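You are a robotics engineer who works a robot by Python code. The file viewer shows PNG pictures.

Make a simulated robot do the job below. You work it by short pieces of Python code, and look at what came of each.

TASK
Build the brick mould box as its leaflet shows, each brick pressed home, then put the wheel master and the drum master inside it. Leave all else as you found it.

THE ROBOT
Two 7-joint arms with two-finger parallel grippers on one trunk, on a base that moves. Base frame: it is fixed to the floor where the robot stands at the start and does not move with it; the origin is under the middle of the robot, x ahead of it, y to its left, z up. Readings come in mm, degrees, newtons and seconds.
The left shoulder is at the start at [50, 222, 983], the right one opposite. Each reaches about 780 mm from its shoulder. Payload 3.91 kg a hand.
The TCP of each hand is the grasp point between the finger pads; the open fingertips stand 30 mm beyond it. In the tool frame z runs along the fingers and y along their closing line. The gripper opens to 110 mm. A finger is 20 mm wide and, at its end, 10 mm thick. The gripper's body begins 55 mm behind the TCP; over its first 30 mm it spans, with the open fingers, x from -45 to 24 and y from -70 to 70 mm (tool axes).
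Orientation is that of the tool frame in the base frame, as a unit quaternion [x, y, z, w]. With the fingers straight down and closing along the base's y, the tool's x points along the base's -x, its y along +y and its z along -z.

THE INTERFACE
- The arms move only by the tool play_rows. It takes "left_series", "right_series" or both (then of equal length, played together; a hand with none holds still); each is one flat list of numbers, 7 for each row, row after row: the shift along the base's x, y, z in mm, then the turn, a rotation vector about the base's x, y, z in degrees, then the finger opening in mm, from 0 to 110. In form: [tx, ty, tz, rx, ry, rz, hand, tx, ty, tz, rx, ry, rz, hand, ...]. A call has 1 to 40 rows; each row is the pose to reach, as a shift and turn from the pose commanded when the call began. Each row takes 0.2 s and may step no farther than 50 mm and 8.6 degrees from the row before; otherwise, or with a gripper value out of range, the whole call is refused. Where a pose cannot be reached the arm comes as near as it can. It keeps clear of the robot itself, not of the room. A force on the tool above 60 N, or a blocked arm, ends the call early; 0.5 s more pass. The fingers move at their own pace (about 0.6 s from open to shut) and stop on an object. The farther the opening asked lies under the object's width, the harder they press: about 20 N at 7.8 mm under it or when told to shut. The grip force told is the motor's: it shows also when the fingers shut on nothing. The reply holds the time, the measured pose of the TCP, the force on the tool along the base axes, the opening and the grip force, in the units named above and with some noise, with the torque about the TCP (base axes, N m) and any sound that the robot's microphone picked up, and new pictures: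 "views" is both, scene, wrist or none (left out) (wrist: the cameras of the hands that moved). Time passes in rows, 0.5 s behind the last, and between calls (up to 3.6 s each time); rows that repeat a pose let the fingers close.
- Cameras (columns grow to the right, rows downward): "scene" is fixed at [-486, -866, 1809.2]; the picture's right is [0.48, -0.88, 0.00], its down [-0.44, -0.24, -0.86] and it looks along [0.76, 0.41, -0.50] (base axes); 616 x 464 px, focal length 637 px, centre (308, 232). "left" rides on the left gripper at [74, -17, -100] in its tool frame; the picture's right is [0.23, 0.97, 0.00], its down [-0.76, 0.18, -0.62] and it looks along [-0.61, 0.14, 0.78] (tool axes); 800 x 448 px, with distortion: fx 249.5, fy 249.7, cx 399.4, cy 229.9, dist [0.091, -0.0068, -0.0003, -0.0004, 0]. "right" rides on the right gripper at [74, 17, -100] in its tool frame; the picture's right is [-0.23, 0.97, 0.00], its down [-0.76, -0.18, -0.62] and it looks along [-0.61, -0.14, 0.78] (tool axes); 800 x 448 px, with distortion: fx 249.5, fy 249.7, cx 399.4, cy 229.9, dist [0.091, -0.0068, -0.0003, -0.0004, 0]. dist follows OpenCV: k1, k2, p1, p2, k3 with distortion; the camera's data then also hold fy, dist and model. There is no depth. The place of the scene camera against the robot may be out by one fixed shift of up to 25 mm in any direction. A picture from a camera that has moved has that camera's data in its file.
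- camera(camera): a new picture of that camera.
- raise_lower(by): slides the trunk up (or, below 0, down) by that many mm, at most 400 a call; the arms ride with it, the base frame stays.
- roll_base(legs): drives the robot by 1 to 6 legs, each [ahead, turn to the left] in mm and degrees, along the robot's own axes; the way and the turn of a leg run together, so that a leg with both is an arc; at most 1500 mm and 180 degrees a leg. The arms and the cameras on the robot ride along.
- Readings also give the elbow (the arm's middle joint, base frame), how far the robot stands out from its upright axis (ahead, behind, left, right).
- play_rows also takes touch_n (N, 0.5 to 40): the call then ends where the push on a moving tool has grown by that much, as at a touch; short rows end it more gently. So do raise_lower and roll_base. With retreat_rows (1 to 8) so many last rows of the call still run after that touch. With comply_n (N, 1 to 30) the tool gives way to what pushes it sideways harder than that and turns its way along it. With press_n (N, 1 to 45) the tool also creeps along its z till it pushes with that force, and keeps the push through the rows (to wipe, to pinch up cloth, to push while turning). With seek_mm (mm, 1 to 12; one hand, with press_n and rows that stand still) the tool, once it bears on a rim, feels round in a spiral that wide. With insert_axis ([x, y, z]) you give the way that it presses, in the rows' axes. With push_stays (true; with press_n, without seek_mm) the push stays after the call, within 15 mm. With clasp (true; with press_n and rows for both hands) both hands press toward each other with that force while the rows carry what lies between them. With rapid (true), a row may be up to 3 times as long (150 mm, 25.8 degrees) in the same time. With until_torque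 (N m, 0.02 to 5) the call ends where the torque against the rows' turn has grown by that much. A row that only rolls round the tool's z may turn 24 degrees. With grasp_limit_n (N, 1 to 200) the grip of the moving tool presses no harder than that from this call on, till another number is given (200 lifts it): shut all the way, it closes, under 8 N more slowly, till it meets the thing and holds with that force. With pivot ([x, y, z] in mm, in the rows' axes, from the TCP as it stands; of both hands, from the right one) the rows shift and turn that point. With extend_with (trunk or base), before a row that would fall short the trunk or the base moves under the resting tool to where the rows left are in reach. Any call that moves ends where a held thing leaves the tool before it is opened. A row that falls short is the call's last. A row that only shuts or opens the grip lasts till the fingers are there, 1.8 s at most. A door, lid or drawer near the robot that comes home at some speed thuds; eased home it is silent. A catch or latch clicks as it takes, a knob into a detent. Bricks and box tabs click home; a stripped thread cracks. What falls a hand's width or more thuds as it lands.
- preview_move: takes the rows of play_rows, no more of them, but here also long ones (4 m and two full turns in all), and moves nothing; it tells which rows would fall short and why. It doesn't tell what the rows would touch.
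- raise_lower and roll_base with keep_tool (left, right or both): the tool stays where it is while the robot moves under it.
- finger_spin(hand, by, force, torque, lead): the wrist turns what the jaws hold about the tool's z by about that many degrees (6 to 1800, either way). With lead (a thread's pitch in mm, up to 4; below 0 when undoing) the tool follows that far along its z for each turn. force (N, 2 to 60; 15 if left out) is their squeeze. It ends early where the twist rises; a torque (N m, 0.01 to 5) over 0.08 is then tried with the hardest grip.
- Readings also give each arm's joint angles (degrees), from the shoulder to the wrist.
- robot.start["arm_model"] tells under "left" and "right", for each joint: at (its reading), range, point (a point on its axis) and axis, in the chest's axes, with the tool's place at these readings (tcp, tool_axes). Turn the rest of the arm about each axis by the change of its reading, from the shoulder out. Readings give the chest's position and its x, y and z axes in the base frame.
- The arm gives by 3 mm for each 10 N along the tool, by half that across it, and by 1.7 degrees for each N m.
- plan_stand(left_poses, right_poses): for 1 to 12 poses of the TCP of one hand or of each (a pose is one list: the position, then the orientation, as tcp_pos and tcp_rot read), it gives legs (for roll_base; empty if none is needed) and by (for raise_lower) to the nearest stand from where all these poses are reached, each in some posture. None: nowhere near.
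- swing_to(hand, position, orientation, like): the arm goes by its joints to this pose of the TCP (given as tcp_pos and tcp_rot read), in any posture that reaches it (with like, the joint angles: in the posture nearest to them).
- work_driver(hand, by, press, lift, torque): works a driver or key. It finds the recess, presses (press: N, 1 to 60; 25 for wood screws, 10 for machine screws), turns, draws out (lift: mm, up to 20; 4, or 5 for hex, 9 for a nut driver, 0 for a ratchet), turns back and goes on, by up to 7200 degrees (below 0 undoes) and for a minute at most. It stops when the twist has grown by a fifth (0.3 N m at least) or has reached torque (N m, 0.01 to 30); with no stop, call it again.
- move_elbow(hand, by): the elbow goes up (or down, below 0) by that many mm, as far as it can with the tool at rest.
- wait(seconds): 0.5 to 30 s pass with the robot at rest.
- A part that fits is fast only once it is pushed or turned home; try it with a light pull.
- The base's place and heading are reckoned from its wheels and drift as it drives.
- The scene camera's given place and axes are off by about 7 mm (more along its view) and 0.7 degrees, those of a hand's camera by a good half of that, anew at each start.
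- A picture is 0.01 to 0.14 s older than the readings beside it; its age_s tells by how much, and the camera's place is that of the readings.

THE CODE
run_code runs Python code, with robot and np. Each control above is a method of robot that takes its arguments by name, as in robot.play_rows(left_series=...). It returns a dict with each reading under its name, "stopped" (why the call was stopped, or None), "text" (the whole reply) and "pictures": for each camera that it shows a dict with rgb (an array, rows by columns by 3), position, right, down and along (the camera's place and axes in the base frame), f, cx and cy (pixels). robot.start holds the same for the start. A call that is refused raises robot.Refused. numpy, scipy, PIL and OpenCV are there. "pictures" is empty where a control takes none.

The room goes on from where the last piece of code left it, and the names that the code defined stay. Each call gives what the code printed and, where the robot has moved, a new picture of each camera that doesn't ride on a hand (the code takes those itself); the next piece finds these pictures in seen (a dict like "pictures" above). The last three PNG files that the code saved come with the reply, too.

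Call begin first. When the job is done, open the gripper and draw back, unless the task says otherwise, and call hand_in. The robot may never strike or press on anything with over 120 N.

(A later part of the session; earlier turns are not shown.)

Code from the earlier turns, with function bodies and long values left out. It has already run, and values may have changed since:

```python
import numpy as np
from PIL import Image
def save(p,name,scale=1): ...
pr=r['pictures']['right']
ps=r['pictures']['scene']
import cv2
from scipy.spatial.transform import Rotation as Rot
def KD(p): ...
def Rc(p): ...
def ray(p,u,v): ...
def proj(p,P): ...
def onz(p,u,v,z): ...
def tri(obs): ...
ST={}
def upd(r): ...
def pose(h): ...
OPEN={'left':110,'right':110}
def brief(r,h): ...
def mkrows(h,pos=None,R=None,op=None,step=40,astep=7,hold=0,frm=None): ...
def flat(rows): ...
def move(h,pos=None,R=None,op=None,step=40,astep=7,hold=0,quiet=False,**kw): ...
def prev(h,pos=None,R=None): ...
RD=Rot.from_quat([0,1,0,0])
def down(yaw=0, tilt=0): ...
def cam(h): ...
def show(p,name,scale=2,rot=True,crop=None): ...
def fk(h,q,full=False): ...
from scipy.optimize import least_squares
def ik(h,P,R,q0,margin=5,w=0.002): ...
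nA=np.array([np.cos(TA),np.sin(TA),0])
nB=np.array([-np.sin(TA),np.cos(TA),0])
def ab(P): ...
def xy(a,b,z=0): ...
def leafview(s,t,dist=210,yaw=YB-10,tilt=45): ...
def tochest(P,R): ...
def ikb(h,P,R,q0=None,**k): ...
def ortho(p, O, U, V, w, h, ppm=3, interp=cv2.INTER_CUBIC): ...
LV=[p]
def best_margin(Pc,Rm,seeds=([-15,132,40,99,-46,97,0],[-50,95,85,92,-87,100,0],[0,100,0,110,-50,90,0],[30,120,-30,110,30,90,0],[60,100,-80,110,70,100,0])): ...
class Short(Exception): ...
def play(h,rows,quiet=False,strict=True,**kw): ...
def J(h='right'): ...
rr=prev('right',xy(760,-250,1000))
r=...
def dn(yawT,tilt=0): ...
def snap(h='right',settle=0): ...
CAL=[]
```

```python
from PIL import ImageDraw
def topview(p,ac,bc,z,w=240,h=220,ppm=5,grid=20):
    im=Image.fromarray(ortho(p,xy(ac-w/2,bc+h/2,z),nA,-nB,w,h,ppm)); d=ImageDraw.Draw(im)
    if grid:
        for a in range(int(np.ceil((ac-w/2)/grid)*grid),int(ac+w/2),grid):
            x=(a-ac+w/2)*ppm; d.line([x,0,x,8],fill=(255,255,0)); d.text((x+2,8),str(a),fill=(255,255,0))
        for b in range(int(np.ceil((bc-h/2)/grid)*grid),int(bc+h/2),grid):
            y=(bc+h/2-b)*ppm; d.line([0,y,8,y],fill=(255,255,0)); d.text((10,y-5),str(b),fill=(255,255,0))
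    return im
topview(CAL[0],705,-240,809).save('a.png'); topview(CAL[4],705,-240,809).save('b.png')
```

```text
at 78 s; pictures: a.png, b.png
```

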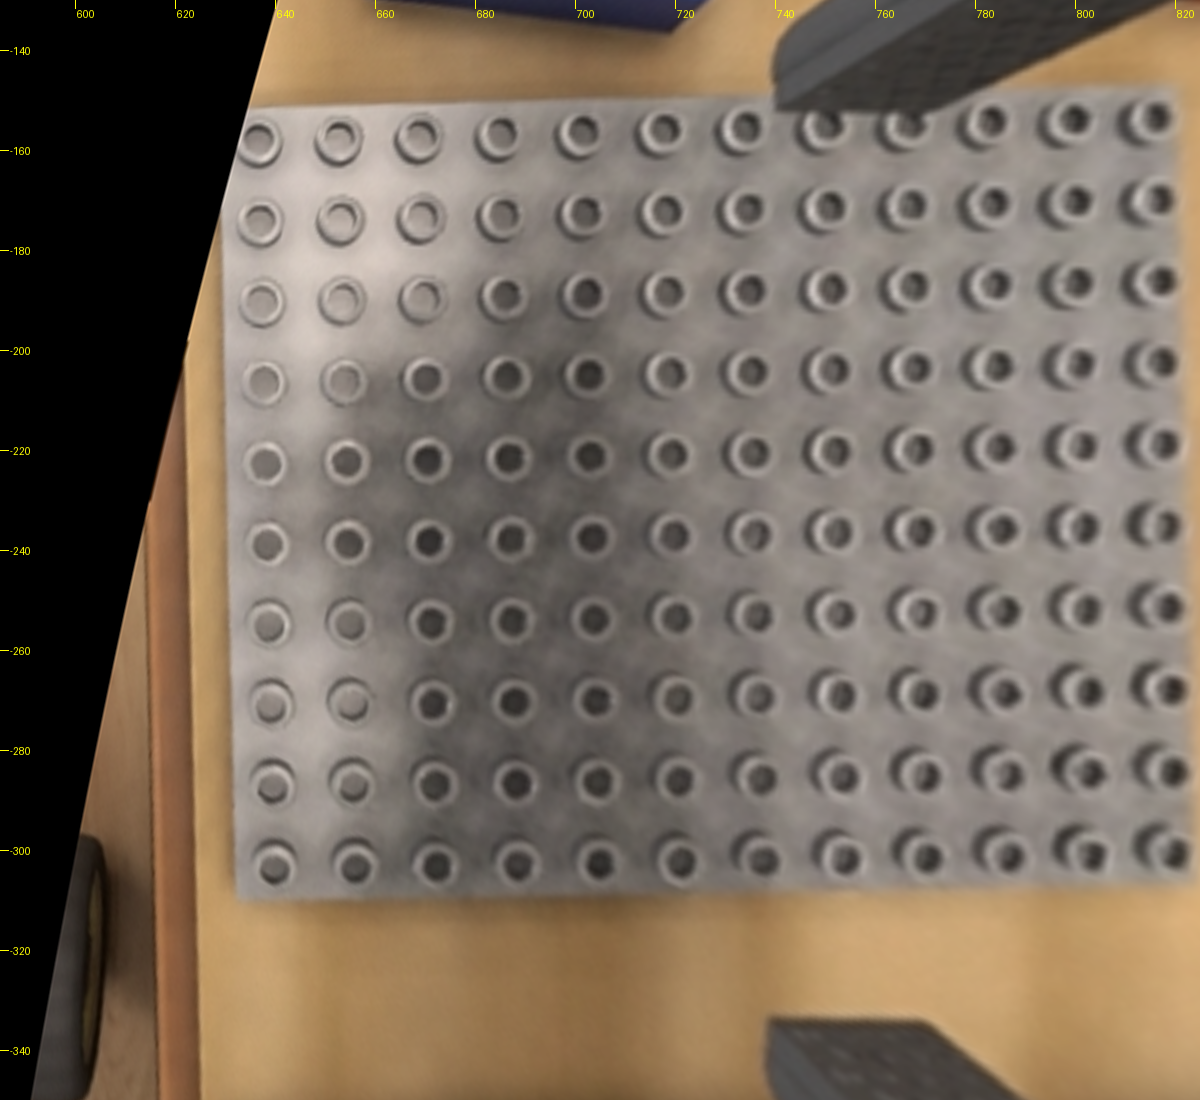

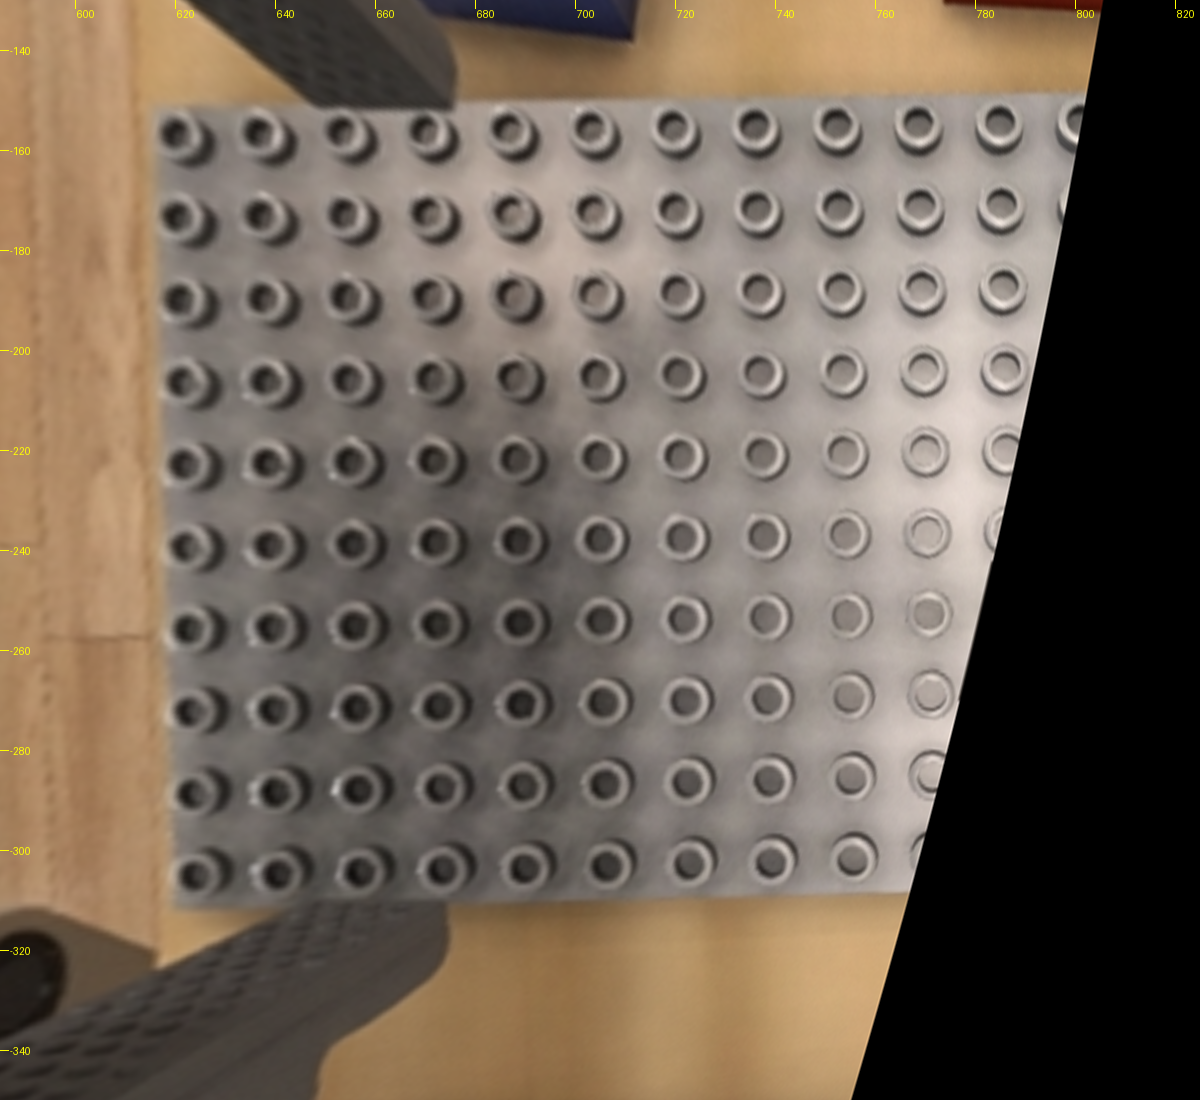

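```python
PIT=16.0
def ringscore(img,ppm,rin=3.05,rout=4.65,sig=0.25):
    g=img.astype(np.float32)
    if g.ndim==3: g=g.max(2)*0.5+g.mean(2)*0.5
    g=cv2.GaussianBlur(g,(0,0),sig*ppm)
    gx=cv2.Sobel(g,cv2.CV_32F,1,0,ksize=3)/8*ppm; gy=cv2.Sobel(g,cv2.CV_32F,0,1,ksize=3)/8*ppm
    S=np.zeros_like(g); H,W=g.shape; N=36
    for k in range(N):
        c,s=np.cos(2*np.pi*k/N),np.sin(2*np.pi*k/N)
        gr=gx*c+gy*s; f=np.sign(gr)*np.sqrt(np.abs(gr)+2)-np.sign(gr)*np.sqrt(2)
        for rr,sg in ((rin,1),(rout,-1)):
            v=np.maximum(sg*f,-0.5*sg*f)
            M=np.float32([[1,0,rr*ppm*c],[0,1,rr*ppm*s]])
            S+=cv2.warpAffine(v,M,(W,H),flags=cv2.INTER_LINEAR|cv2.WARP_INVERSE_MAP)
    return S/N/2
def subpeak(S,x,y,rad):
    H,W=S.shape; x0,y0=int(round(x)),int(round(y)); rad=int(rad)
    if x0-rad<1 or y0-rad<1 or x0+rad>W-2 or y0+rad>H-2: return None
    w=S[y0-rad:y0+rad+1,x0-rad:x0+rad+1]; j,i=np.unravel_index(w.argmax(),w.shape)
    if j in(0,2*rad) or i in(0,2*rad): return None
    j+=y0-rad;i+=x0-rad
    dx=0.5*(S[j,i-1]-S[j,i+1])/(S[j,i-1]-2*S[j,i]+S[j,i+1]-1e-9); dy=0.5*(S[j-1,i]-S[j+1,i])/(S[j-1,i]-2*S[j,i]+S[j+1,i]-1e-9)
    return i+dx,j+dy,S[j,i]
# static mask of the gripper body and open fingers (raw picture coordinates)
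def rawpts(pts): return np.array([[799.5-x/2,447.5-y/2] for x,y in pts])
BODY=rawpts([(0,0),(1345,0),(1260,150),(1200,290),(1100,312),(400,412),(350,425),(290,375),(265,260)])
F1=rawpts([(370,410),(530,385),(612,515),(608,580),(565,586),(490,538)]); F2=rawpts([(1000,305),(1135,300),(1055,440),(1000,500),(968,498),(944,445)])
def mkmask(polys):
    m=np.ones((448,800),np.uint8)
    for q in polys: cv2.fillPoly(m,[np.int32(np.round(q))],0)
    m[:4]=0;m[-2:]=0;m[:,:2]=0;m[:,-2:]=0
    return m
MOPEN=mkmask([BODY,F1,F2])
def visible(p,C,mask,U,V,r=5.8):
    ang=np.linspace(0,2*np.pi,8,endpoint=False); uv=proj(p,C+r*np.outer(np.cos(ang),U)+r*np.outer(np.sin(ang),V))
    u=np.round(uv).astype(int)
    if (u<0).any() or (u[:,0]>799).any() or (u[:,1]>447).any(): return False
    return mask[u[:,1],u[:,0]].all()
def detect(p,C0,U,V,pts,mask,search=2.5,ppm=5):
    # pts: 2D stud places in the plane (C0,U,V); returns idx, found 2D, pixel, score
    pts=np.array(pts,float); lo=pts.min(0)-search-8; hi=pts.max(0)+search+8
    O=C0+lo[0]*U+lo[1]*V; S=ringscore(ortho(p,O,U,V,hi[0]-lo[0],hi[1]-lo[1],ppm),ppm); out=[]
    for k,q in enumerate(pts):
        pk=subpeak(S,(q[0]-lo[0])*ppm-.5,(q[1]-lo[1])*ppm-.5,search*ppm)
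        if pk is None: continue
        f=np.array([(pk[0]+.5)/ppm+lo[0],(pk[1]+.5)/ppm+lo[1]]); C=C0+f[0]*U+f[1]*V
        if visible(p,C,mask,U,V): out.append((k,f,proj(p,C)[0],pk[2]))
    return out
GRID=np.array([[(i-5.5)*PIT,(j-4.5)*PIT] for i in range(12) for j in range(10)])
def axesT(yawT):
    t=np.radians(yawT); return nA*np.cos(t)+nB*np.sin(t), -nA*np.sin(t)+nB*np.cos(t)
def toolR(p):  # tool rotation from the (finer) camera axes
    return Rc(p)@RCT0.T
RCT0=Rot.from_matrix(np.array([Rot.from_quat(p['q']).as_matrix().T@Rc(p) for p in CAL+LV*0])).mean().as_matrix()
TCT0=np.mean([toolR(p).T@(p['position']-p['tcp']) for p in CAL],0); print(RCT0,TCT0,np.std([toolR(p).T@(p['position']-p['tcp']) for p in CAL],0))
def corr(p,x):
    q=dict(p); Rt=toolR(p); Rn=Rt@Rot.from_rotvec(x[3:6],degrees=True).as_matrix()@RCT0
    q['position']=np.array(p['position'])+Rt@x[:3]; q['right'],q['down'],q['along']=Rn.T; q['Rt']=Rt; q['Pt']=np.array(p['position'])-Rt@TCT0
    return q
HE=np.array([7.,0,0,0,0,0]); PL=np.array([719,-229,809,1.1])
def plate3(PL,g,pit=PIT):
    U,V=axesT(PL[3]); g=np.atleast_2d(g)*pit/PIT; return xy(*PL[:3])+np.outer(g[:,0],U)+np.outer(g[:,1],V)
for it,se in enumerate((4,2.5,1.5)):
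    OBS=[]
    for p in CAL:
        U,V=axesT(PL[3]); d=detect(corr(p,HE),xy(*PL[:3]),U,V,GRID,MOPEN,search=se)
        OBS.append((np.array([k for k,*_ in d]),np.array([x[2] for x in d])))
    def res(x): return np.concatenate([(proj(corr(p,x[:6]),plate3(x[6:10],GRID[k],x[10]))-uv).ravel() for p,(k,uv) in zip(CAL,OBS)])
    s=least_squares(res,np.r_[HE,PL,16],loss='soft_l1',f_scale=0.4); HE,PL=s.x[:6],s.x[6:10]
    print(s.x,'rms',np.sqrt(np.mean(s.fun**2)),'med',np.median(np.abs(s.fun)),[len(k) for k,_ in OBS])
```

```text
[[-0.23 -0.76 -0.61]
 [ 0.97 -0.18 -0.14]
 [-0.   -0.62  0.78]] [ 73.72  16.66 -99.78] [0.87 0.96 0.99]
[   4.77    0.77   93.85    0.3     0.61    0.15  720.02 -229.72  716.07    1.15   16.21] rms 0.7766078081571013 med 0.32879051237563317 [109, 105, 86, 106, 95, 111, 76]
[   4.82    0.71   92.2     0.32    0.6     0.05  720.   -229.7   717.88    1.24   16.2 ] rms 0.776238077672787 med 0.31988449255172213 [115, 105, 90, 106, 95, 114, 85]
[   6.31    0.71  139.94    0.59    0.35   -0.6   719.95 -229.56  669.69    1.91   16.24] rms 0.6136442564159179 med 0.24995406844274726 [115, 93, 70, 56, 68, 101, 64]
at 78 s; pictures: none, as the robot has not moved
```

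```python
L=[snap() for i in range(8)]
print(np.array([p['tcp'] for p in L])); print(np.array([p['position'] for p in L])); print(np.array([p['q'] for p in L]).tolist()); print([p['t'] for p in L])
print(np.array([Rot.from_matrix(Rc(p)@Rc(L[0]).T).as_rotvec(degrees=True) for p in L]))
print([float(np.abs(p['rgb'].astype(int)-L[0]['rgb']).mean()) for p in L])
r=robot.camera(camera='right'); print(r['text']); print(r.keys())
```

```text
[[ 660.4 -328.1  868.7]
 [ 660.4 -328.1  868.7]
 [ 660.4 -328.1  868.7]
 [ 660.4 -328.1  868.7]
 [ 660.4 -328.1  868.7]
 [ 660.4 -328.1  868.7]
 [ 660.4 -328.1  868.7]
 [ 660.4 -328.1  868.7]]
[[ 630.2 -260.1  968.4]
 [ 630.2 -260.1  968.4]
 [ 630.2 -260.1  968.4]
 [ 630.2 -260.1  968.4]
 [ 630.2 -260.1  968.4]
 [ 630.2 -260.1  968.4]
 [ 630.2 -260.1  968.4]
 [ 630.2 -260.1  968.4]]
[[0.446, 0.895, -0.001, 0.0], [0.446, 0.895, -0.001, 0.0], [0.446, 0.895, -0.001, 0.0], [0.446, 0.895, -0.001, 0.0], [0.446, 0.895, -0.001, 0.0], [0.446, 0.895, -0.001, 0.0], [0.446, 0.895, -0.001, 0.0], [0.446, 0.895, -0.001, 0.0]]
[78.4, 78.4, 78.4, 78.4, 78.4, 78.4, 78.4, 78.4]
[[0. 0. 0.]
 [0. 0. 0.]
 [0. 0. 0.]
 [0. 0. 0.]
 [0. 0. 0.]
 [0. 0. 0.]
 [0. 0. 0.]
 [0. 0. 0.]]
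[0.0, 2.103067336309524, 8.367047991071429, 0.8552260044642858, 7.4289481026785715, 2.0807291666666665, 3.3125325520833333, 5.71315197172619]
taken
dict_keys(['stopped', 'text', 'taken', 'pictures'])
at 78 s; pictures: none, as the robot has not moved
```

```python
L=[snap(settle=0.5) for i in range(8)]
print(np.array([np.r_[p['tcp'],p['position']-toolR(p)@TCT0] for p in L]))
print(np.array([Rot.from_matrix(Rc(p)@Rc(L[0]).T).as_rotvec(degrees=True) for p in L]))
U,V=axesT(1.2)
for p in L:
    d=detect(corr(p,[4.8,.7,0,.3,.6,.1]),xy(720,-229.7,810),U,V,GRID,MOPEN,search=2.5)
    print(np.median([f-GRID[k] for k,f,*_ in d],0),len(d))
```

```text
[[ 660.5  -328.2   868.8   661.65 -327.48  867.57]
 [ 660.5  -328.2   868.8   661.62 -327.47  867.66]
 [ 660.5  -328.2   868.8   661.63 -327.48  867.57]
 [ 660.5  -328.2   868.8   661.64 -327.49  867.58]
 [ 660.5  -328.2   868.8   661.64 -327.49  867.58]
 [ 660.5  -328.2   868.8   661.63 -327.48  867.57]
 [ 660.5  -328.3   868.8   661.63 -327.5   867.58]
 [ 660.5  -328.2   868.8   661.64 -327.49  867.58]]
[[ 0.    0.    0.  ]
 [ 0.01  0.   -0.02]
 [-0.    0.   -0.02]
 [-0.01 -0.   -0.01]
 [-0.01 -0.   -0.01]
 [-0.   -0.   -0.01]
 [-0.01 -0.   -0.02]
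 [-0.   -0.   -0.01]]
[0.59 1.64] 90
[0.58 1.61] 90
[0.58 1.63] 90
[0.6  1.62] 90
[0.6  1.62] 90
[0.59 1.63] 90
[0.59 1.62] 90
[0.59 1.62] 90
at 82 s; pictures: scene
```

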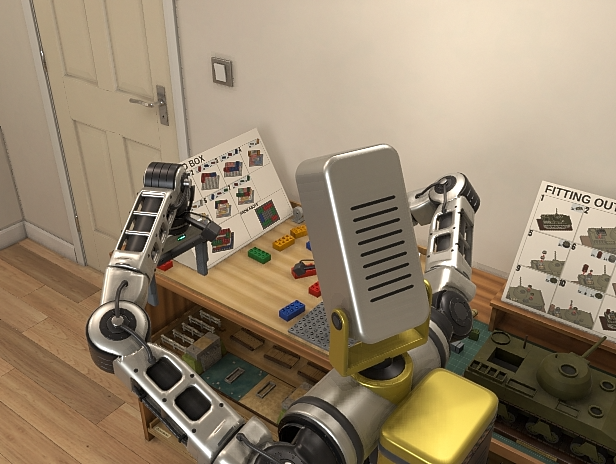

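```python
for yw,tl,z,off in [(-45,-25,900,(0,0)),(0,25,900,(-30,0)),(0,-25,930,(30,0)),(0,0,1000,(-20,60)),(0,0,930,(40,-60)),(-90,25,920,(0,0)),(-90,-20,920,(0,-30)),(-90,0,930,(-50,50))]:
    move('right',xy(715+off[0],-230+off[1],z),dn(yw,tl),hold=2); J()
    CAL.append(snap())
HE=np.array([4.8,.7,0,.3,.6,.1]); PL=np.array([720,-229.7,810,1.2])
for p in CAL: print(toolR(p).T@(p['position']-p['tcp']), p['position']-toolR(p)@np.array([74,17,-100])-p['tcp'], (Rot.from_matrix(toolR(p))*Rot.from_quat(p['q']).inv()).as_rotvec(degrees=True))
```

```text
t=83.9 right pos [676.9, -324.9, 901.0] F [-0.9, 1.0, 0.3] T [0.01, 0.03, 0.01] open 110.0 ff 0.0 stop: None {}
J [-17.5, 82.4, 15.1, 108.0, -85.0, 68.0, -32.1] elbow [ 828.82 -570.75] 1075.1 chest [ 310.71 -624.52] 1114.5
t=86.4 right pos [646.3, -323.0, 898.5] F [-0.6, -0.3, -0.8] T [-0.02, -0.02, 0.0] open 110.0 ff 0.1 stop: None {}
J [-45.0, 136.2, 20.1, 112.9, -88.3, 67.5, -38.8] elbow [ 737.28 -410.55] 1252.2 chest [ 310.61 -624.53] 1113.7
t=88.6 right pos [707.6, -328.4, 931.2] F [-0.5, -0.2, -0.7] T [0.01, -0.03, -0.02] open 110.0 ff 0.1 stop: None {}
J [-39.1, 105.0, 25.1, 86.5, -51.4, 76.0, -93.5] elbow [ 818.28 -511.13] 1166.5 chest [ 310.71 -624.52] 1113.7
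t=90.0 right pos [665.3, -262.2, 999.4] F [-1.0, 1.2, 0.4] T [-0.02, 0.02, 0.02] open 110.0 ff 0.0 stop: None {}
J [-39.3, 128.9, 28.8, 88.9, -59.2, 75.8, -73.2] elbow [ 759.98 -439.72] 1253.2 chest [ 311.22 -623.84] 1113.3
t=91.8 right pos [707.5, -391.5, 932.0] F [-0.2, -0.4, -0.1] T [0.02, 0.0, -0.03] open 110.0 ff 0.0 stop: None {}
J [10.2, 100.7, -16.6, 112.1, -82.6, 80.2, -71.5] elbow [ 827.62 -570.11] 1166.1 chest [ 311.09 -623.65] 1112.8
t=95.2 right pos [677.2, -324.5, 918.9] F [0.3, 0.8, -0.1] T [-0.04, 0.0, 0.0] open 110.0 ff 0.0 stop: None {}
J [78.0, 62.9, -76.8, 83.0, -87.0, 115.3, 20.9] elbow [ 786.62 -428.68] 1083.5 chest [ 309.9  -624.53] 1111.3
t=97.2 right pos [672.2, -356.0, 920.5] F [0.3, -0.1, 0.0] T [-0.03, 0.0, -0.01] open 110.0 ff 0.2 stop: None {}
J [68.8, 96.2, -73.6, 124.2, -101.0, 67.3, 30.3] elbow [ 832.79 -588.57] 1121.8 chest [ 310.64 -624.02] 1113.7
t=98.4 right pos [634.5, -267.3, 929.9] F [-0.9, 1.4, -0.6] T [0.04, -0.02, 0.0] open 110.0 ff 0.0 stop: None {}
J [76.1, 64.2, -71.8, 96.5, -95.3, 96.3, 30.6] elbow [ 795.08 -436.6 ] 1089.4 chest [ 309.99 -623.71] 1120.1
[ 72.73  17.88 -99.24] [ 1.38  0.7  -0.76] [0.08 0.02 0.01]
[ 74.38  14.95 -99.68] [ 1.64 -1.27 -0.32] [ 0.1  -0.14  0.06]
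[ 73.86  15.7  -99.55] [-0.04 -1.3  -0.45] [ 0.05 -0.06  0.01]
[ 73.05  17.52 -98.2 ] [ 0.38 -1.02 -1.8 ] [ 0.01 -0.12 -0.06]
[  75.07   16.84 -101.63] [1.09 0.01 1.62] [ 0.05 -0.    0.09]
[  74.36   17.27 -100.53] [0.45 0.01 0.53] [ 0.04 -0.01 -0.11]
[ 72.61  16.46 -99.67] [ 0.4  -1.44 -0.33] [ 0.04  0.16 -0.02]
[ 70.51  18.07 -99.49] [ 2.64 -1.7  -1.93] [-0.01 -0.01  0.05]
[  71.77   18.15 -100.85] [1.81 0.93 1.7 ] [-0.02  0.04 -0.08]
[ 71.96  16.94 -99.74] [ 1.72 -0.3  -1.1 ] [0.02 0.1  0.18]
[ 73.9   16.18 -99.85] [-0.02 -0.83 -0.14] [-0.07  0.09  0.03]
[ 70.87  15.26 -97.51] [ 2.87 -2.15 -2.49] [0.02 0.07 0.04]
[ 74.15  18.45 -99.19] [ 1.41 -0.4  -0.8 ] [ 0.18 -0.09  0.15]
[ 73.    18.28 -98.42] [ 1.22 -0.56 -1.83] [-0.12  0.04  0.01]
[ 73.7   18.38 -98.05] [ 1.33 -0.48 -1.95] [ 0.03 -0.11  0.13]
at 98 s; pictures: scene
```

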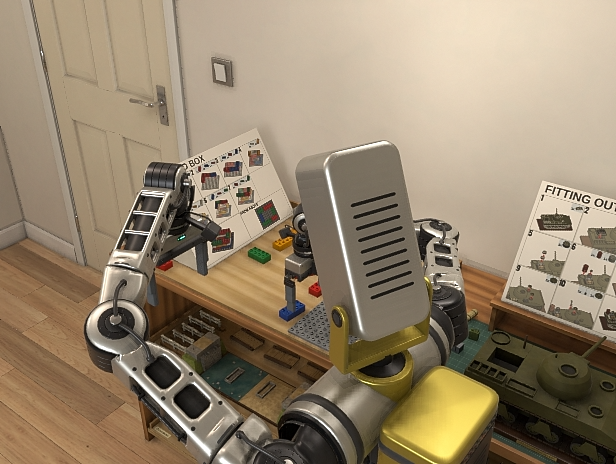

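```python
r=upd(robot.move_elbow(hand='right',by=150)); J()
def pert(p,x):
    q=dict(p); q['position']=np.array(p['position'])+x[:3]; Rn=Rot.from_rotvec(x[3:6],degrees=True).as_matrix()@Rc(p); q['right'],q['down'],q['along']=Rn.T; return q
def pnp(p,PL,searches=(4,2,1.2),mask=MOPEN):
    x=np.zeros(6); U,V=axesT(PL[3])
    for se in searches:
        d=detect(pert(p,x),xy(*PL[:3]),U,V,GRID,mask,search=se); k=np.array([e[0] for e in d]); uv=np.array([e[2] for e in d])
        s=least_squares(lambda x:(proj(pert(p,x),plate3(PL,GRID[k]))-uv).ravel(),x,loss='soft_l1',f_scale=0.2); x=s.x
    return pert(p,x),x,k,uv,s.fun
PN=[]
for p in CAL:
    q,x,k,uv,f=pnp(corr(p,HE),PL); PN.append((q,k,uv)); print(x,len(k),np.sqrt(np.mean(f**2)).round(2),np.median(np.abs(f)).round(2))
for src in ('cam','tcp'):
    def res2(x):
        out=[]
        for p,(q,k,uv) in zip(CAL,PN):
            Rt=toolR(p); Pt=p['tcp'] if src=='tcp' else p['position']-Rt@TCT0
            C=Pt+Rt@(TCT0+x[:3]); Rn=Rt@Rot.from_rotvec(x[3:6],degrees=True).as_matrix()@RCT0
            Rw=Rot.from_rotvec(x[9:12],degrees=True).as_matrix(); c0=xy(*PL[:3])
            Cq=c0+x[6:9]+x[12]*Rw@(q['position']-c0); Rq=Rw@Rc(q)
            out.append(np.r_[C-Cq,3*Rot.from_matrix(Rn@Rq.T).as_rotvec(degrees=True)])
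        return np.array(out)
    s=least_squares(lambda x:res2(x).ravel(),np.r_[HE,np.zeros(6),1]); print(src,s.x,s.x[12]*16); print(res2(s.x)); print(res2(s.x).std(0))
```

```text
J [130.1, 53.8, -146.7, 96.6, -68.4, 66.7, 26.4] elbow [ 769.27 -422.9 ] 1226.1 chest [ 310.78 -623.6 ] 1119.1
[-0.17 -2.44 -2.24  0.48 -0.27  0.09] 115 0.09 0.05
[ 3.23 -0.09 -1.98  0.27  0.64  0.04] 105 0.07 0.04
[ 1.13 -1.93 -2.49  0.54 -0.15  0.07] 90 0.08 0.05
[-3.15 -0.79 -0.59 -0.13 -0.49  0.09] 106 0.11 0.05
[-0.88  1.92 -2.91 -0.54  0.07  0.07] 95 0.1 0.06
[-0.71  2.5  -3.67 -0.65 -0.05  0.14] 114 0.14 0.06
[-1.56 -1.35 -2.34  0.35 -0.53  0.21] 90 0.11 0.04
[ 0.44 -4.61 -2.78  0.56 -0.09 -0.23] 80 0.15 0.05
[-7.4  -0.94 -6.92 -0.21 -2.05  0.37] 56 0.52 0.29
[ 4.21 -3.77 -3.11  0.71  0.17 -0.34] 116 0.16 0.06
[ 1.78 -2.67 -2.31  0.55 -0.21  0.12] 117 0.08 0.05
[-1.39 -2.59 -2.4   0.6  -0.41  0.02] 75 0.11 0.06
[-2.05  1.88 -2.44 -0.12 -0.31  0.28] 93 0.07 0.04
[-2.93 -3.27 -2.67  0.11 -0.62 -0.15] 108 0.14 0.07
[-2.4  -0.18 -2.12 -0.2  -0.49  0.03] 95 0.07 0.04
cam [  4.58  -2.12 -10.44  -0.2    0.44  -0.38  -0.05   0.03  12.83  -0.04   0.07   0.4    1.  ] 16.00197678113574
[[-0.03  0.07 -0.27  0.09 -0.08 -0.06]
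 [-1.24 -0.71 -0.56  0.46 -1.02  0.1 ]
 [-1.26 -0.32 -0.02 -0.08 -0.43  0.01]
 [ 0.75  0.72 -1.75 -0.16 -0.15 -0.04]
 [ 0.73  0.38  0.53  0.35  0.3  -0.  ]
 [-1.08 -1.09  1.36  0.6  -0.57 -0.21]
 [-0.16 -0.27 -0.07 -0.41 -0.09 -0.43]
 [ 0.04 -0.96 -0.72 -0.77 -1.8   0.13]
 [ 3.03 -0.27  3.51  1.38  5.39 -0.38]
 [-0.17  0.03 -0.38 -0.14 -1.47  0.46]
 [-1.52  0.34 -0.12 -0.09 -0.24 -0.16]
 [ 0.73 -0.11 -0.11 -0.27  0.33  0.17]
 [ 0.48  2.29 -0.73 -0.09  0.07 -0.14]
 [-0.61 -0.39 -0.45 -0.95 -0.16  0.05]
 [ 0.32  0.29 -0.22  0.04 -0.15  0.13]]
[1.1  0.78 1.14 0.54 1.56 0.21]
tcp [  4.14  -1.94 -10.87  -0.21   0.44  -0.29  -1.25   0.53  14.61  -0.03   0.06   0.31   1.  ] 15.92904056933669
[[ 0.05 -1.36 -0.08  0.07 -0.05 -0.05]
 [-1.39  0.29 -0.92  0.41 -0.96  0.11]
 [ 0.2   0.22 -0.37 -0.1  -0.4   0.02]
 [ 1.24  0.99 -0.69 -0.21 -0.16 -0.03]
 [ 0.47  0.14 -1.81  0.26  0.32  0.01]
 [-0.74 -1.48  0.37  0.52 -0.58 -0.2 ]
 [ 0.61  0.27 -0.61 -0.43 -0.08 -0.42]
 [-1.13 -0.26  0.27 -0.86 -1.7   0.15]
 [ 2.24 -1.96  1.18  1.48  5.4  -0.32]
 [ 0.07 -0.28 -0.08 -0.27 -1.42  0.48]
 [-0.11  0.76 -0.25 -0.1  -0.21 -0.15]
 [-0.37  1.09  1.82 -0.28  0.36  0.18]
 [ 0.    2.27 -0.52 -0.15 -0.05 -0.09]
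 [-0.8  -0.94  0.57 -0.99 -0.08  0.07]
 [-0.34  0.23  1.11 -0.01 -0.15  0.14]]
[0.89 1.07 0.89 0.57 1.55 0.21]
at 100 s; pictures: scene
```

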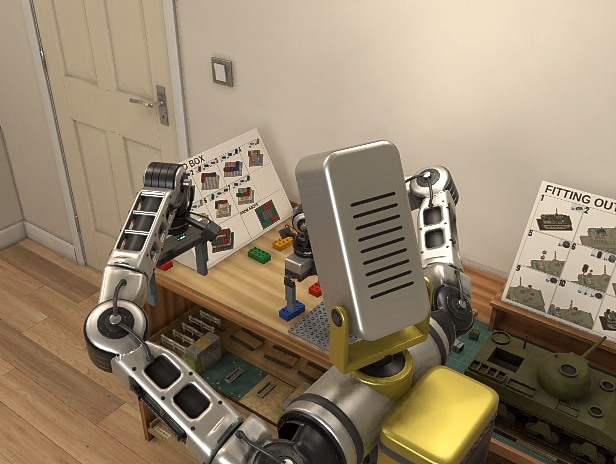

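```python
TCT0=np.array([74,17,-100.])
def fitHE(idx,src):
    def res2(x):
        out=[]
        for i in idx:
            p=CAL[i]; q=PN[i][0]
            Rt=toolR(p); Pc=p['position']-Rt@TCT0; Pt={'tcp':p['tcp'],'cam':Pc,'avg':(p['tcp']+Pc)/2}[src]
            C=Pt+Rt@(TCT0+x[:3]); Rn=Rt@Rot.from_rotvec(x[3:6],degrees=True).as_matrix()@RCT0
            Rw=Rot.from_rotvec(x[9:12],degrees=True).as_matrix(); c0=xy(*PL[:3])
            Cq=c0+x[6:9]+Rw@(q['position']-c0); Rq=Rw@Rc(q)
            out.append(np.r_[C-Cq,6*Rot.from_matrix(Rn@Rq.T).as_rotvec(degrees=True)])
        return np.array(out)
    s=least_squares(lambda x:res2(x).ravel(),np.r_[HE,np.zeros(6)],loss='soft_l1'); print(src,s.x,res2(s.x).std(0)); return s.x
idx=[i for i in range(15) if i!=8]
for src in('cam','tcp','avg'): x=fitHE(idx,src)
HE=x[:6].copy()
def drawtool(p,HE,op,d,sc,off):
    q=corr(p,HE)
    for sgn in(-1,1):
        for a,b in [((-10,0,30),(10,0,30)),((10,0,30),(10,0,-20)),((-10,0,30),(-10,0,-20)),((10,0,30),(10,10,30))]:
            P=[q['Pt']+q['Rt']@np.array([e[0],sgn*(op/2+e[1]),e[2]]) for e in (a,b)]
            uv=(proj(q,np.array(P))+.5-off)*sc; d.line(uv.ravel().tolist(),fill=(255,0,0))
p=CAL[3]; crop=(270,130,580,290); sc=5
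im=Image.fromarray(p['rgb'][crop[1]:crop[3],crop[0]:crop[2]]).resize((310*sc,160*sc),Image.BICUBIC); drawtool(p,HE,110,ImageDraw.Draw(im),sc,np.array(crop[:2])); im.save('a.png')
```

```text
cam [ 4.03 -2.2  -7.3  -0.28  0.53 -0.31  0.07 -0.01  9.55 -0.01 -0.05  0.34] [0.73 0.49 0.63 0.63 1.15 0.36]
tcp [ 4.04 -2.32 -9.15 -0.29  0.53 -0.2  -1.11  0.69 12.15 -0.   -0.05  0.22] [0.71 0.8  0.84 0.64 1.11 0.37]
avg [ 4.05 -2.25 -8.31 -0.28  0.53 -0.27 -0.5   0.35 10.94 -0.01 -0.05  0.3 ] [0.61 0.57 0.52 0.63 1.13 0.36]
at 100 s; pictures: a.png
```

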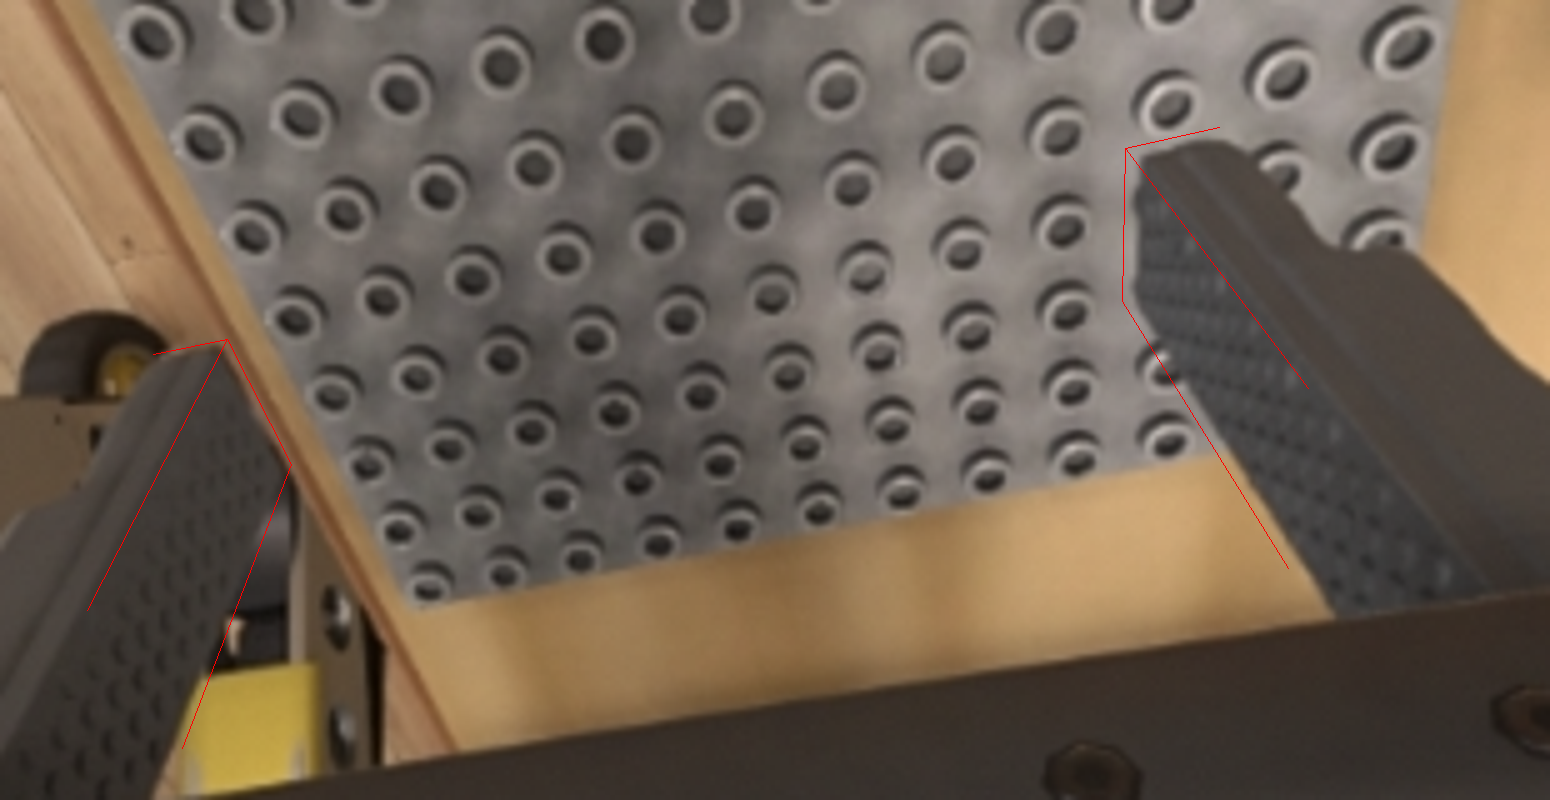

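```python
move('right',xy(700,-200,1030),dn(-45)); J()
r=upd(robot.swing_to(hand='right',position=xy(700,-200,1030).tolist(),orientation=dn(-45).as_quat().tolist(),like=[-25,130,20,100,-55,75,-30])); brief(r,'right'); J()
```

```text
t=102.4 right pos [665.6, -294.6, 1029.3] F [-0.4, 0.1, 0.4] T [-0.04, -0.04, 0.04] open 110.0 ff 0.1 stop: None {}
J [129.7, 67.1, -121.5, 95.8, -75.2, 94.1, -20.6] elbow [ 800.74 -471.05] 1192.4 chest [ 309.38 -623.69] 1118.3
Traceback (most recent call last):
  File "code30", line 3, in <module>
    r=upd(robot.swing_to(hand='right',position=xy(700,-200,1030).tolist(),orientation=dn(-45).as_quat().tolist(),like=[-25,130,20,100,-55,75,-30])); brief(r,'right'); J()
          ~~~~~~~~~~~~~~^^^^^^^^^^^^^^^^^^^^^^^^^^^^^^^^^^^^^^^^^^^^^^^^^^^^^^^^^^^^^^^^^^^^^^^^^^^^^^^^^^^^^^^^^^^^^^^^^^^^^^^^^^^^^^^^^^^^^^^^^^
Refused: it found no way there; nothing moved
at 102 s; pictures: scene
```

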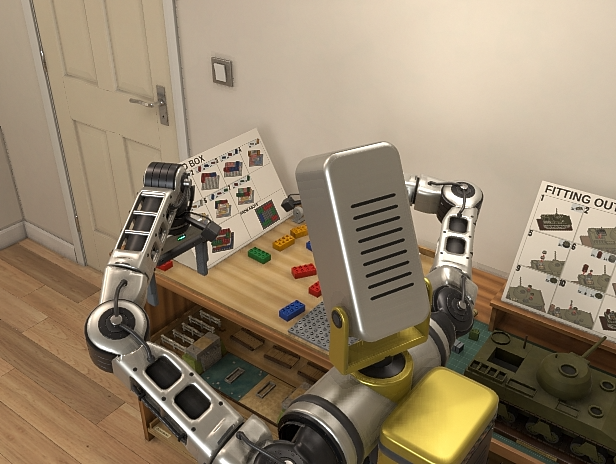

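```python
X,e=tri([(pr,95/2,760/2),(ps,1705/3,1105/3)]); print('hatch',ab(X),X[2],e)
X,e=tri([(pr,270/2,805/2),(ps,1815/3,1013/3)]); print('barrel',ab(X),X[2],e)
X,e=tri([(corr(CAL[0],HE),799.5-1545/2,447.5-145/2),(ps,1502/3,1015/3)]); print('ring',ab(X),X[2],e)
for z in(930,960,990,1020): X=onz(ps,1578/3,1008/3,z); print('antenna?',ab(X),z)
for z in(880,900,920): X=onz(ps,1505/3,900/3,z); print('leaflet2 corner',ab(X),z)
o,d=ray(ps,1628/3,542/3)
for a in(1050,1100,1140): t=(a-o@nA)/(d@nA); P=o+t*d; print('top left',ab(P),P[2])
```

```text
hatch [ 702.92 -775.67] 953.3370387981479 [array([ 0.8, -4.9]), array([ 0.6, -3.2])]
barrel [ 880.16 -804.5 ] 926.359913007027 [array([ 0.3, -3.9]), array([ 0.3, -3.1])]
ring [ 796.41 -613.32] 897.0269829482338 [array([  4.2, -18.8]), array([ 2.3, -6.7])]
antenna? [ 769.75 -669.76] 930
antenna? [ 731.09 -678.45] 960
antenna? [ 692.43 -687.13] 990
antenna? [ 653.77 -695.81] 1020
leaflet2 corner [ 932.56 -559.13] 880
leaflet2 corner [ 904.68 -566.99] 900
leaflet2 corner [ 876.79 -574.85] 920
top left [1050.   -567.95] 1159.4338931230923
top left [1100.   -555.35] 1136.4441843935829
top left [1140.   -545.26] 1118.0524174099755
at 102 s; pictures: none, as the robot has not moved
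```

```python
def rel(h,d=(0,0,0),rv=(0,0,0),op=None,step=40,hold=0,quiet=False,**kw):
    d=np.array(d,float); rv=np.array(rv,float); op=OPEN[h] if op is None else op
    n=int(max(1,np.ceil(np.linalg.norm(d)/step),np.ceil(np.linalg.norm(rv)/7)))
    rows=[list(d*i/n)+list(rv*i/n)+[op] for i in range(1,n+1)]; rows+=[rows[-1]]*hold
    return play(h,rows,quiet=quiet,**kw)
H='right'
PL=np.array([720,-229.7,820,1.4])
move(H,xy(720,-230,900),dn(0),op=0,hold=2); J()
move(H,xy(720,-230,865),dn(0),hold=2); J()
p1=snap()
r=rel(H,(0,0,-25),step=1.5,touch_n=2); print(r['text'])
p2=snap(settle=0.5); brief(ST,H)
show(p2,'a.png')
rel(H,(0,0,40))
```

```text
t=104.5 right pos [683.6, -325.7, 898.7] F [0.2, -0.1, -0.3] T [0.02, 0.02, -0.03] open 0.0 ff 15.3 stop: None {}
J [115.3, 76.2, -124.9, 103.1, -86.8, 79.2, -66.0] elbow [ 815.82 -496.23] 1143.6 chest [ 309.38 -623.69] 1118.3
t=105.2 right pos [683.4, -326.8, 865.1] F [0.5, -1.1, 0.4] T [0.0, -0.01, -0.01] open 0.0 ff 14.7 stop: None {}
J [110.4, 75.5, -126.0, 102.4, -88.6, 73.0, -65.7] elbow [ 815.79 -490.88] 1140.9 chest [ 309.2  -623.82] 1118.4
t=108.3 right pos [679.7, -326.8, 848.9] F [-0.2, -0.6, 0.4] T [-0.01, 0.02, 0.03] open 0.0 ff 15.3 stop: stopped in row 13 (right hand): the force on the tool changed by as much as was asked; the commanded pose now lies on the row's line, as far along as the tool got {}
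  >> ["stopped in row 13 (right hand): the force on the tool changed by as much as was asked; the commanded pose now lies on the row's line, as far along as the tool got"]
time: 108.3
left_tcp_pos: [276.9, -199.8, 1155.7]
left_tcp_rot: [-0.654, 0.756, 0.0, 0.0]
left_contact_force: [0.3, -0.7, -0.1]
left_torque: [-0.03, -0.01, 0.02]
left_opening: 110.1
left_finger_force: 0.0
left_joint angles: [112.0, 6.8, -78.0, 63.8, -75.7, 112.1, -117.8]
left_elbow: [32.3, -305.7, 1234.4]
right_tcp_pos: [679.7, -326.8, 848.9]
right_tcp_rot: [0.067, 0.998, 0.001, 0.001]
right_contact_force: [-0.2, -0.6, 0.4]
right_torque: [-0.01, 0.02, 0.03]
right_opening: 0.0
right_finger_force: 15.3
right_joint angles: [108.1, 74.7, -126.5, 102.1, -89.4, 70.4, -64.9]
right_elbow: [740.1, -594.6, 1136.7]
right joints allow a turn about the tool's z of: [230.0, -100.0]
trunk travel left (down, up): [-359.0, 123.0]
robot x, y, heading: [221.8, -663.5, 81.6]
stands out: [511.0, 293.0, 307.0, 569.0]
chest position: [221.3, -660.1, 1118.3]
chest axes: [[0.1456, 0.9893, 0.0], [-0.9893, 0.1456, 0.0], [0.0, 0.0, 1.0]]
stops so far: 2
stopped in row 13 (right hand): the force on the tool changed by as much as was asked; the commanded pose now lies on the row's line, as far along as the tool got
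t=108.8 right pos [679.5, -328.4, 850.2] F [0.5, -0.8, 0.2] T [0.02, 0.01, -0.01] open 0.0 ff 15.5 stop: None {}
t=109.9 right pos [680.5, -326.0, 891.7] F [-0.2, -0.1, 0.3] T [-0.02, -0.02, -0.02] open 0.0 ff 15.9 stop: None {}
at 110 s; pictures: scene, a.png
```

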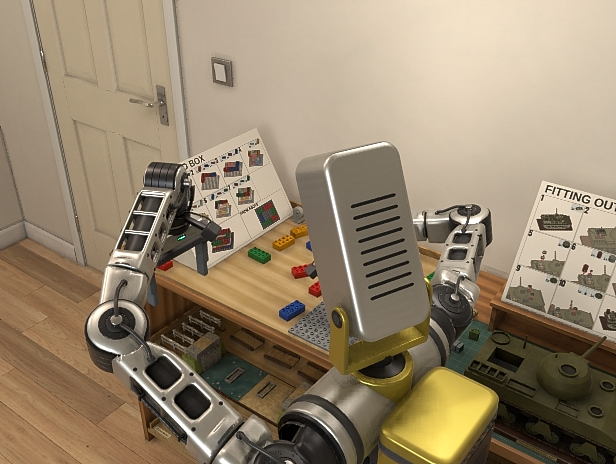

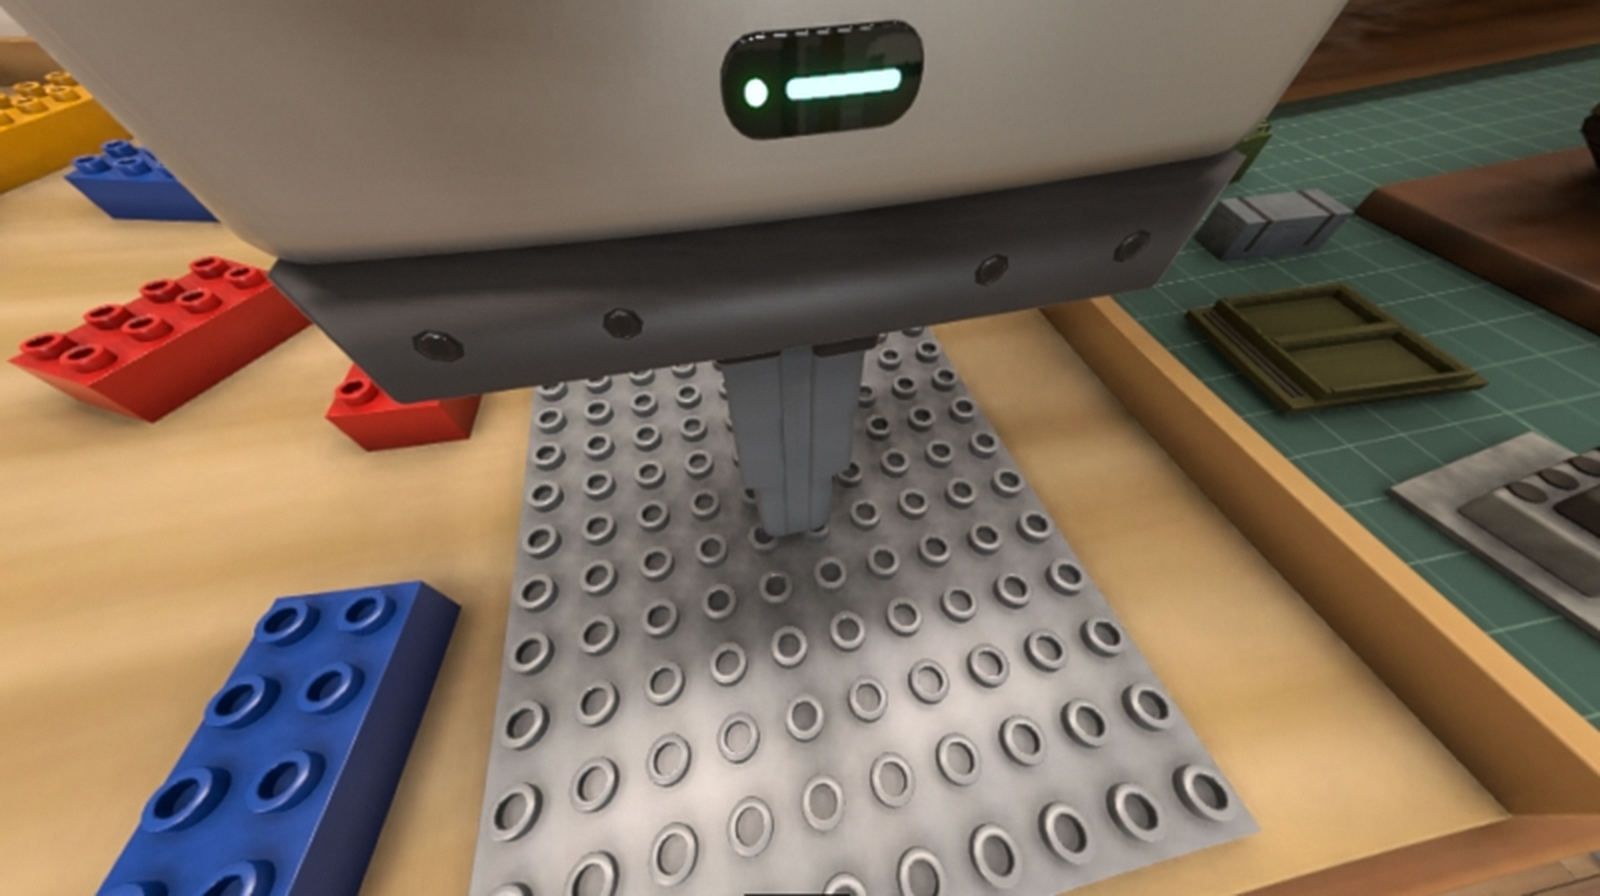

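```python
MBODY=mkmask([rawpts([(0,0),(1345,0),(1260,150),(1165,295),(400,408),(265,260)])])
BH=19.2; SH=4.5; EZ=np.array([0,0,1.])
def tool_of(q):
    Rt=Rc(q)@(Rot.from_rotvec(HE[3:6],degrees=True).as_matrix()@RCT0).T
    return np.array(q['position'])-Rt@(TCT0+HE[:3]),Rt
def C_(p):  # calibrated camera, from the mean of both pose readings
    q=dict(p); Rt=toolR(p); Pt=(p['position']-Rt@TCT0+p['tcp'])/2
    q['position']=Pt+Rt@(TCT0+HE[:3]); Rn=Rt@Rot.from_rotvec(HE[3:6],degrees=True).as_matrix()@RCT0
    q['right'],q['down'],q['along']=Rn.T; return q
def fingerboxes(q,op):
    Pt,Rt=tool_of(q); B=[]
    for s in(-1,1):
        for (t,z0,z1,hx) in((11,10,31,11),(17,-60,12,11.5),(30,-60,-38,14)):
            B.append((Pt+Rt@np.array([0,s*(op/2+t/2-0.5),(z0+z1)/2]),Rt,np.array([hx,t/2,(z1-z0)/2])))
    return B
def occluded(o,P,boxes):
    occ=np.zeros(len(P),bool)
    for c,R,h in boxes:
        a=R.T@(o-c); d=(P-o)@R; d=np.where(np.abs(d)<1e-9,1e-9,d)
        t1=(-h-a)/d; t2=(h-a)/d; tn=np.minimum(t1,t2).max(1); tf=np.maximum(t1,t2).min(1)
        occ|=(tn<tf)&(tn<0.999)&(tf>0)
    return occ
def vis3(q,C,boxes,r=5.3):
    ang=np.linspace(0,2*np.pi,8,endpoint=False); ring=np.c_[r*np.cos(ang),r*np.sin(ang),0*ang]
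    P=(C[:,None,:]+ring[None]).reshape(-1,3); u=np.round(proj(q,P)).astype(int)
    ok=(u[:,0]>=0)&(u[:,0]<800)&(u[:,1]>=0)&(u[:,1]<448); ok[ok]=MBODY[u[ok,1],u[ok,0]]>0
    ok&=~occluded(np.array(q['position']),P,boxes)
    d=C-q['position']; steep=-d[:,2]/np.linalg.norm(d,axis=1)>0.5
    return ok.reshape(-1,8).all(1)&steep
def scoremap(q,lo,hi,z,ppm):
    return ringscore(ortho(q,np.array([lo[0],lo[1],z]),np.array([1.,0,0]),np.array([0,1.,0]),hi[0]-lo[0],hi[1]-lo[1],ppm),ppm)
def detect3(q,C,boxes,search,ppm=5):
    v=vis3(q,C,boxes); ks=[];uv=[];sc=[]
    zs=np.round(C[:,2]/3)
    for zz in np.unique(zs[v]):
        I=np.where(v&(zs==zz))[0]; z=C[I,2].mean(); lo=C[I,:2].min(0)-search-8; hi=C[I,:2].max(0)+search+8
        S=scoremap(q,lo,hi,z,ppm)
        for k in I:
            pk=subpeak(S,(C[k,0]-lo[0])*ppm-.5,(C[k,1]-lo[1])*ppm-.5,search*ppm)
            if pk is None: continue
            ks.append(k); uv.append(proj(q,[(pk[0]+.5)/ppm+lo[0],(pk[1]+.5)/ppm+lo[1],z])[0]); sc.append(pk[2])
    return np.array(ks,int),np.array(uv).reshape(-1,2),np.array(sc)
from scipy.ndimage import map_coordinates
def coarse(q,C,boxes,rad,angs,ppm=3,ctr=None,top=3):
    # best shift and turn of the stud set C in the picture q
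    v=vis3(q,C,boxes); Cv=C[v]; ctr=C[:,:2].mean(0) if ctr is None else ctr; zs=np.round(Cv[:,2]/3); maps={}
    ext=np.abs(np.radians(angs)).max()*np.linalg.norm(Cv[:,:2]-ctr,axis=1).max(); ext=min(ext,60)
    for zz in np.unique(zs):
        I=zs==zz; lo=Cv[I,:2].min(0)-rad-8-ext; hi=Cv[I,:2].max(0)+rad+8+ext
        maps[zz]=(lo,scoremap(q,lo,hi,Cv[I,2].mean(),ppm))
    n=int(rad*ppm); g=np.arange(-n,n+1); out=[]
    T=np.zeros((len(angs),2*n+1,2*n+1),np.float32)
    for ia,an in enumerate(angs):
        c,s=np.cos(np.radians(an)),np.sin(np.radians(an)); Q=(Cv[:,:2]-ctr)@np.array([[c,s],[-s,c]])+ctr
        for k in range(len(Q)):
            lo,S=maps[zs[k]]; x,y=(Q[k]-lo)*ppm-.5
            T[ia]+=cv2.getRectSubPix(S,(2*n+1,2*n+1),(float(x),float(y)))
    T/=len(Cv)
    for t in range(top):
        ia,j,i=np.unravel_index(T.argmax(),T.shape); out.append((g[i]/ppm,g[j]/ppm,angs[ia],float(T[ia,j,i])))
        T[:,max(0,j-7*ppm):j+7*ppm,max(0,i-7*ppm):i+7*ppm]=-9
    return out,ctr
BUILT=[]   # (name,x0,x1,y0,y1,layer)
def PF():
    U,V=axesT(PL[3]); return xy(*PL[:3])-EZ*SH,np.array([U,V,EZ]).T   # plate centre at its top face
def cell(X,Y,z=0): O,R=PF(); return O+R@np.array([(X-6)*PIT,(Y-5)*PIT,z])
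def model():
    h=np.zeros((12,10),int); B=[]; O,R=PF()
    for n,x0,x1,y0,y1,l in BUILT:
        h[x0:x1,y0:y1]=np.maximum(h[x0:x1,y0:y1],l)
        B.append((cell((x0+x1)/2,(y0+y1)/2,(l-.5)*BH),R,np.array([(x1-x0)*8,(y1-y0)*8,BH/2])))
    C=np.array([cell(i+.5,j+.5,h[i,j]*BH+SH) for i in range(12) for j in range(10)])
    return C,B,h
def xform(q,dx,dy,an,ctr):
    # the model was seen shifted by (dx,dy,an): move the camera by the inverse
    Rz=Rot.from_euler('z',-an,degrees=True).as_matrix(); c=np.r_[ctr,0]; o=dict(q)
    o['position']=Rz@(np.array(q['position'])-c-[dx,dy,0])+c; o['right'],o['down'],o['along']=(Rz@Rc(q)).T; return o
DRIFT=[np.eye(3),np.zeros(3)]   # maps the robot's base frame to the plate's nominal world
def W_(p):
    q=C_(p); Rn=DRIFT[0]@Rc(q); q['position']=DRIFT[0]@q['position']+DRIFT[1]; q['right'],q['down'],q['along']=Rn.T; return q
def locate(p,op,held=None,rad=6,angs=(-1,-.5,0,.5,1),setdrift=False,verbose=True,skip=None):
    q=W_(p); C,B,h=model()
    def bx(q): return B+fingerboxes(q,op)+([heldbox(q,held)] if held else [])
    if skip is not None: C=C[~skip]
    out,ctr=coarse(q,C,bx(q),rad,np.array(angs,float)); q=xform(q,*out[0][:3],ctr)
    for se in(2.0,1.2):
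        k,uv,sc=detect3(q,C,bx(q),se)
        s=least_squares(lambda x:np.r_[(proj(pert(q,x),C[k])-uv).ravel(),0.2*x[3:5]],np.zeros(6),loss='soft_l1',f_scale=0.15); q=pert(q,s.x)
    e=s.fun[:-2].reshape(-1,2); q['fit']=(k,uv,e)
    if verbose: print('plate: coarse',[tuple(np.round(o,2).tolist()) for o in out[:2]],'n',len(k),'med %.2f'%np.median(np.abs(e)),'bad',int((np.abs(e).max(1)>0.6).sum()))
    if setdrift:
        P0,R0=tool_of(C_(p)); P1,R1=tool_of(q); an=Rot.from_matrix(R1@R0.T).as_rotvec()[2]; Rz=Rot.from_euler('z',an).as_matrix()
        DRIFT[0]=Rz; DRIFT[1]=P1-Rz@P0
        if verbose: print('drift',P1-P0,np.degrees(an).round(2))
    return q
def inplate(P,R):
    O,Rp=PF(); Rr=Rp.T@R; return Rp.T@(P-O), Rr
for p in(p1,p2):
    q=locate(p,0); P,R=inplate(*tool_of(q)); print(P,(Rot.from_matrix(R)*RD.inv()).as_rotvec(degrees=True), inplate(*tool_of(C_(p)))[0])
```

```text
plate: coarse [(-0.33, 0.67, 0.0, 4.13), (-6.0, -6.0, -1.0, -9.0)] n 78 med 0.06 bad 0
[ 2.91 -1.66 47.93] [ 0.13 -0.03 -1.23] [ 2.08 -1.02 49.12]
plate: coarse [(-1.33, 0.0, 0.0, 4.89), (6.0, -1.0, -0.5, 1.43)] n 68 med 0.06 bad 0
[ 0.02 -2.48 33.06] [ 0.18 -0.04 -1.31] [-1.44 -2.39 33.82]
at 110 s; pictures: none, as the robot has not moved
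```

```python
HE[2]=-6.9; PL=np.array([720,-229.7,819.5,1.4])
move(H,xy(820,-220,1000),dn(0),op=110,hold=2); J()
pa=snap(); show(pa,'a.png')
topview(W_(pa),900,-200,835,w=400,h=400,ppm=3).save('b.png')
```

```text
t=111.2 right pos [782.6, -329.3, 998.3] F [0.0, 0.2, -0.1] T [-0.03, -0.01, 0.0] open 109.8 ff 0.0 stop: None {}
J [120.8, 77.7, -114.0, 83.2, -84.3, 96.9, -85.8] elbow [ 818.6  -506.14] 1153.4 chest [ 309.38 -623.69] 1118.3
at 111 s; pictures: scene, a.png, b.png
```

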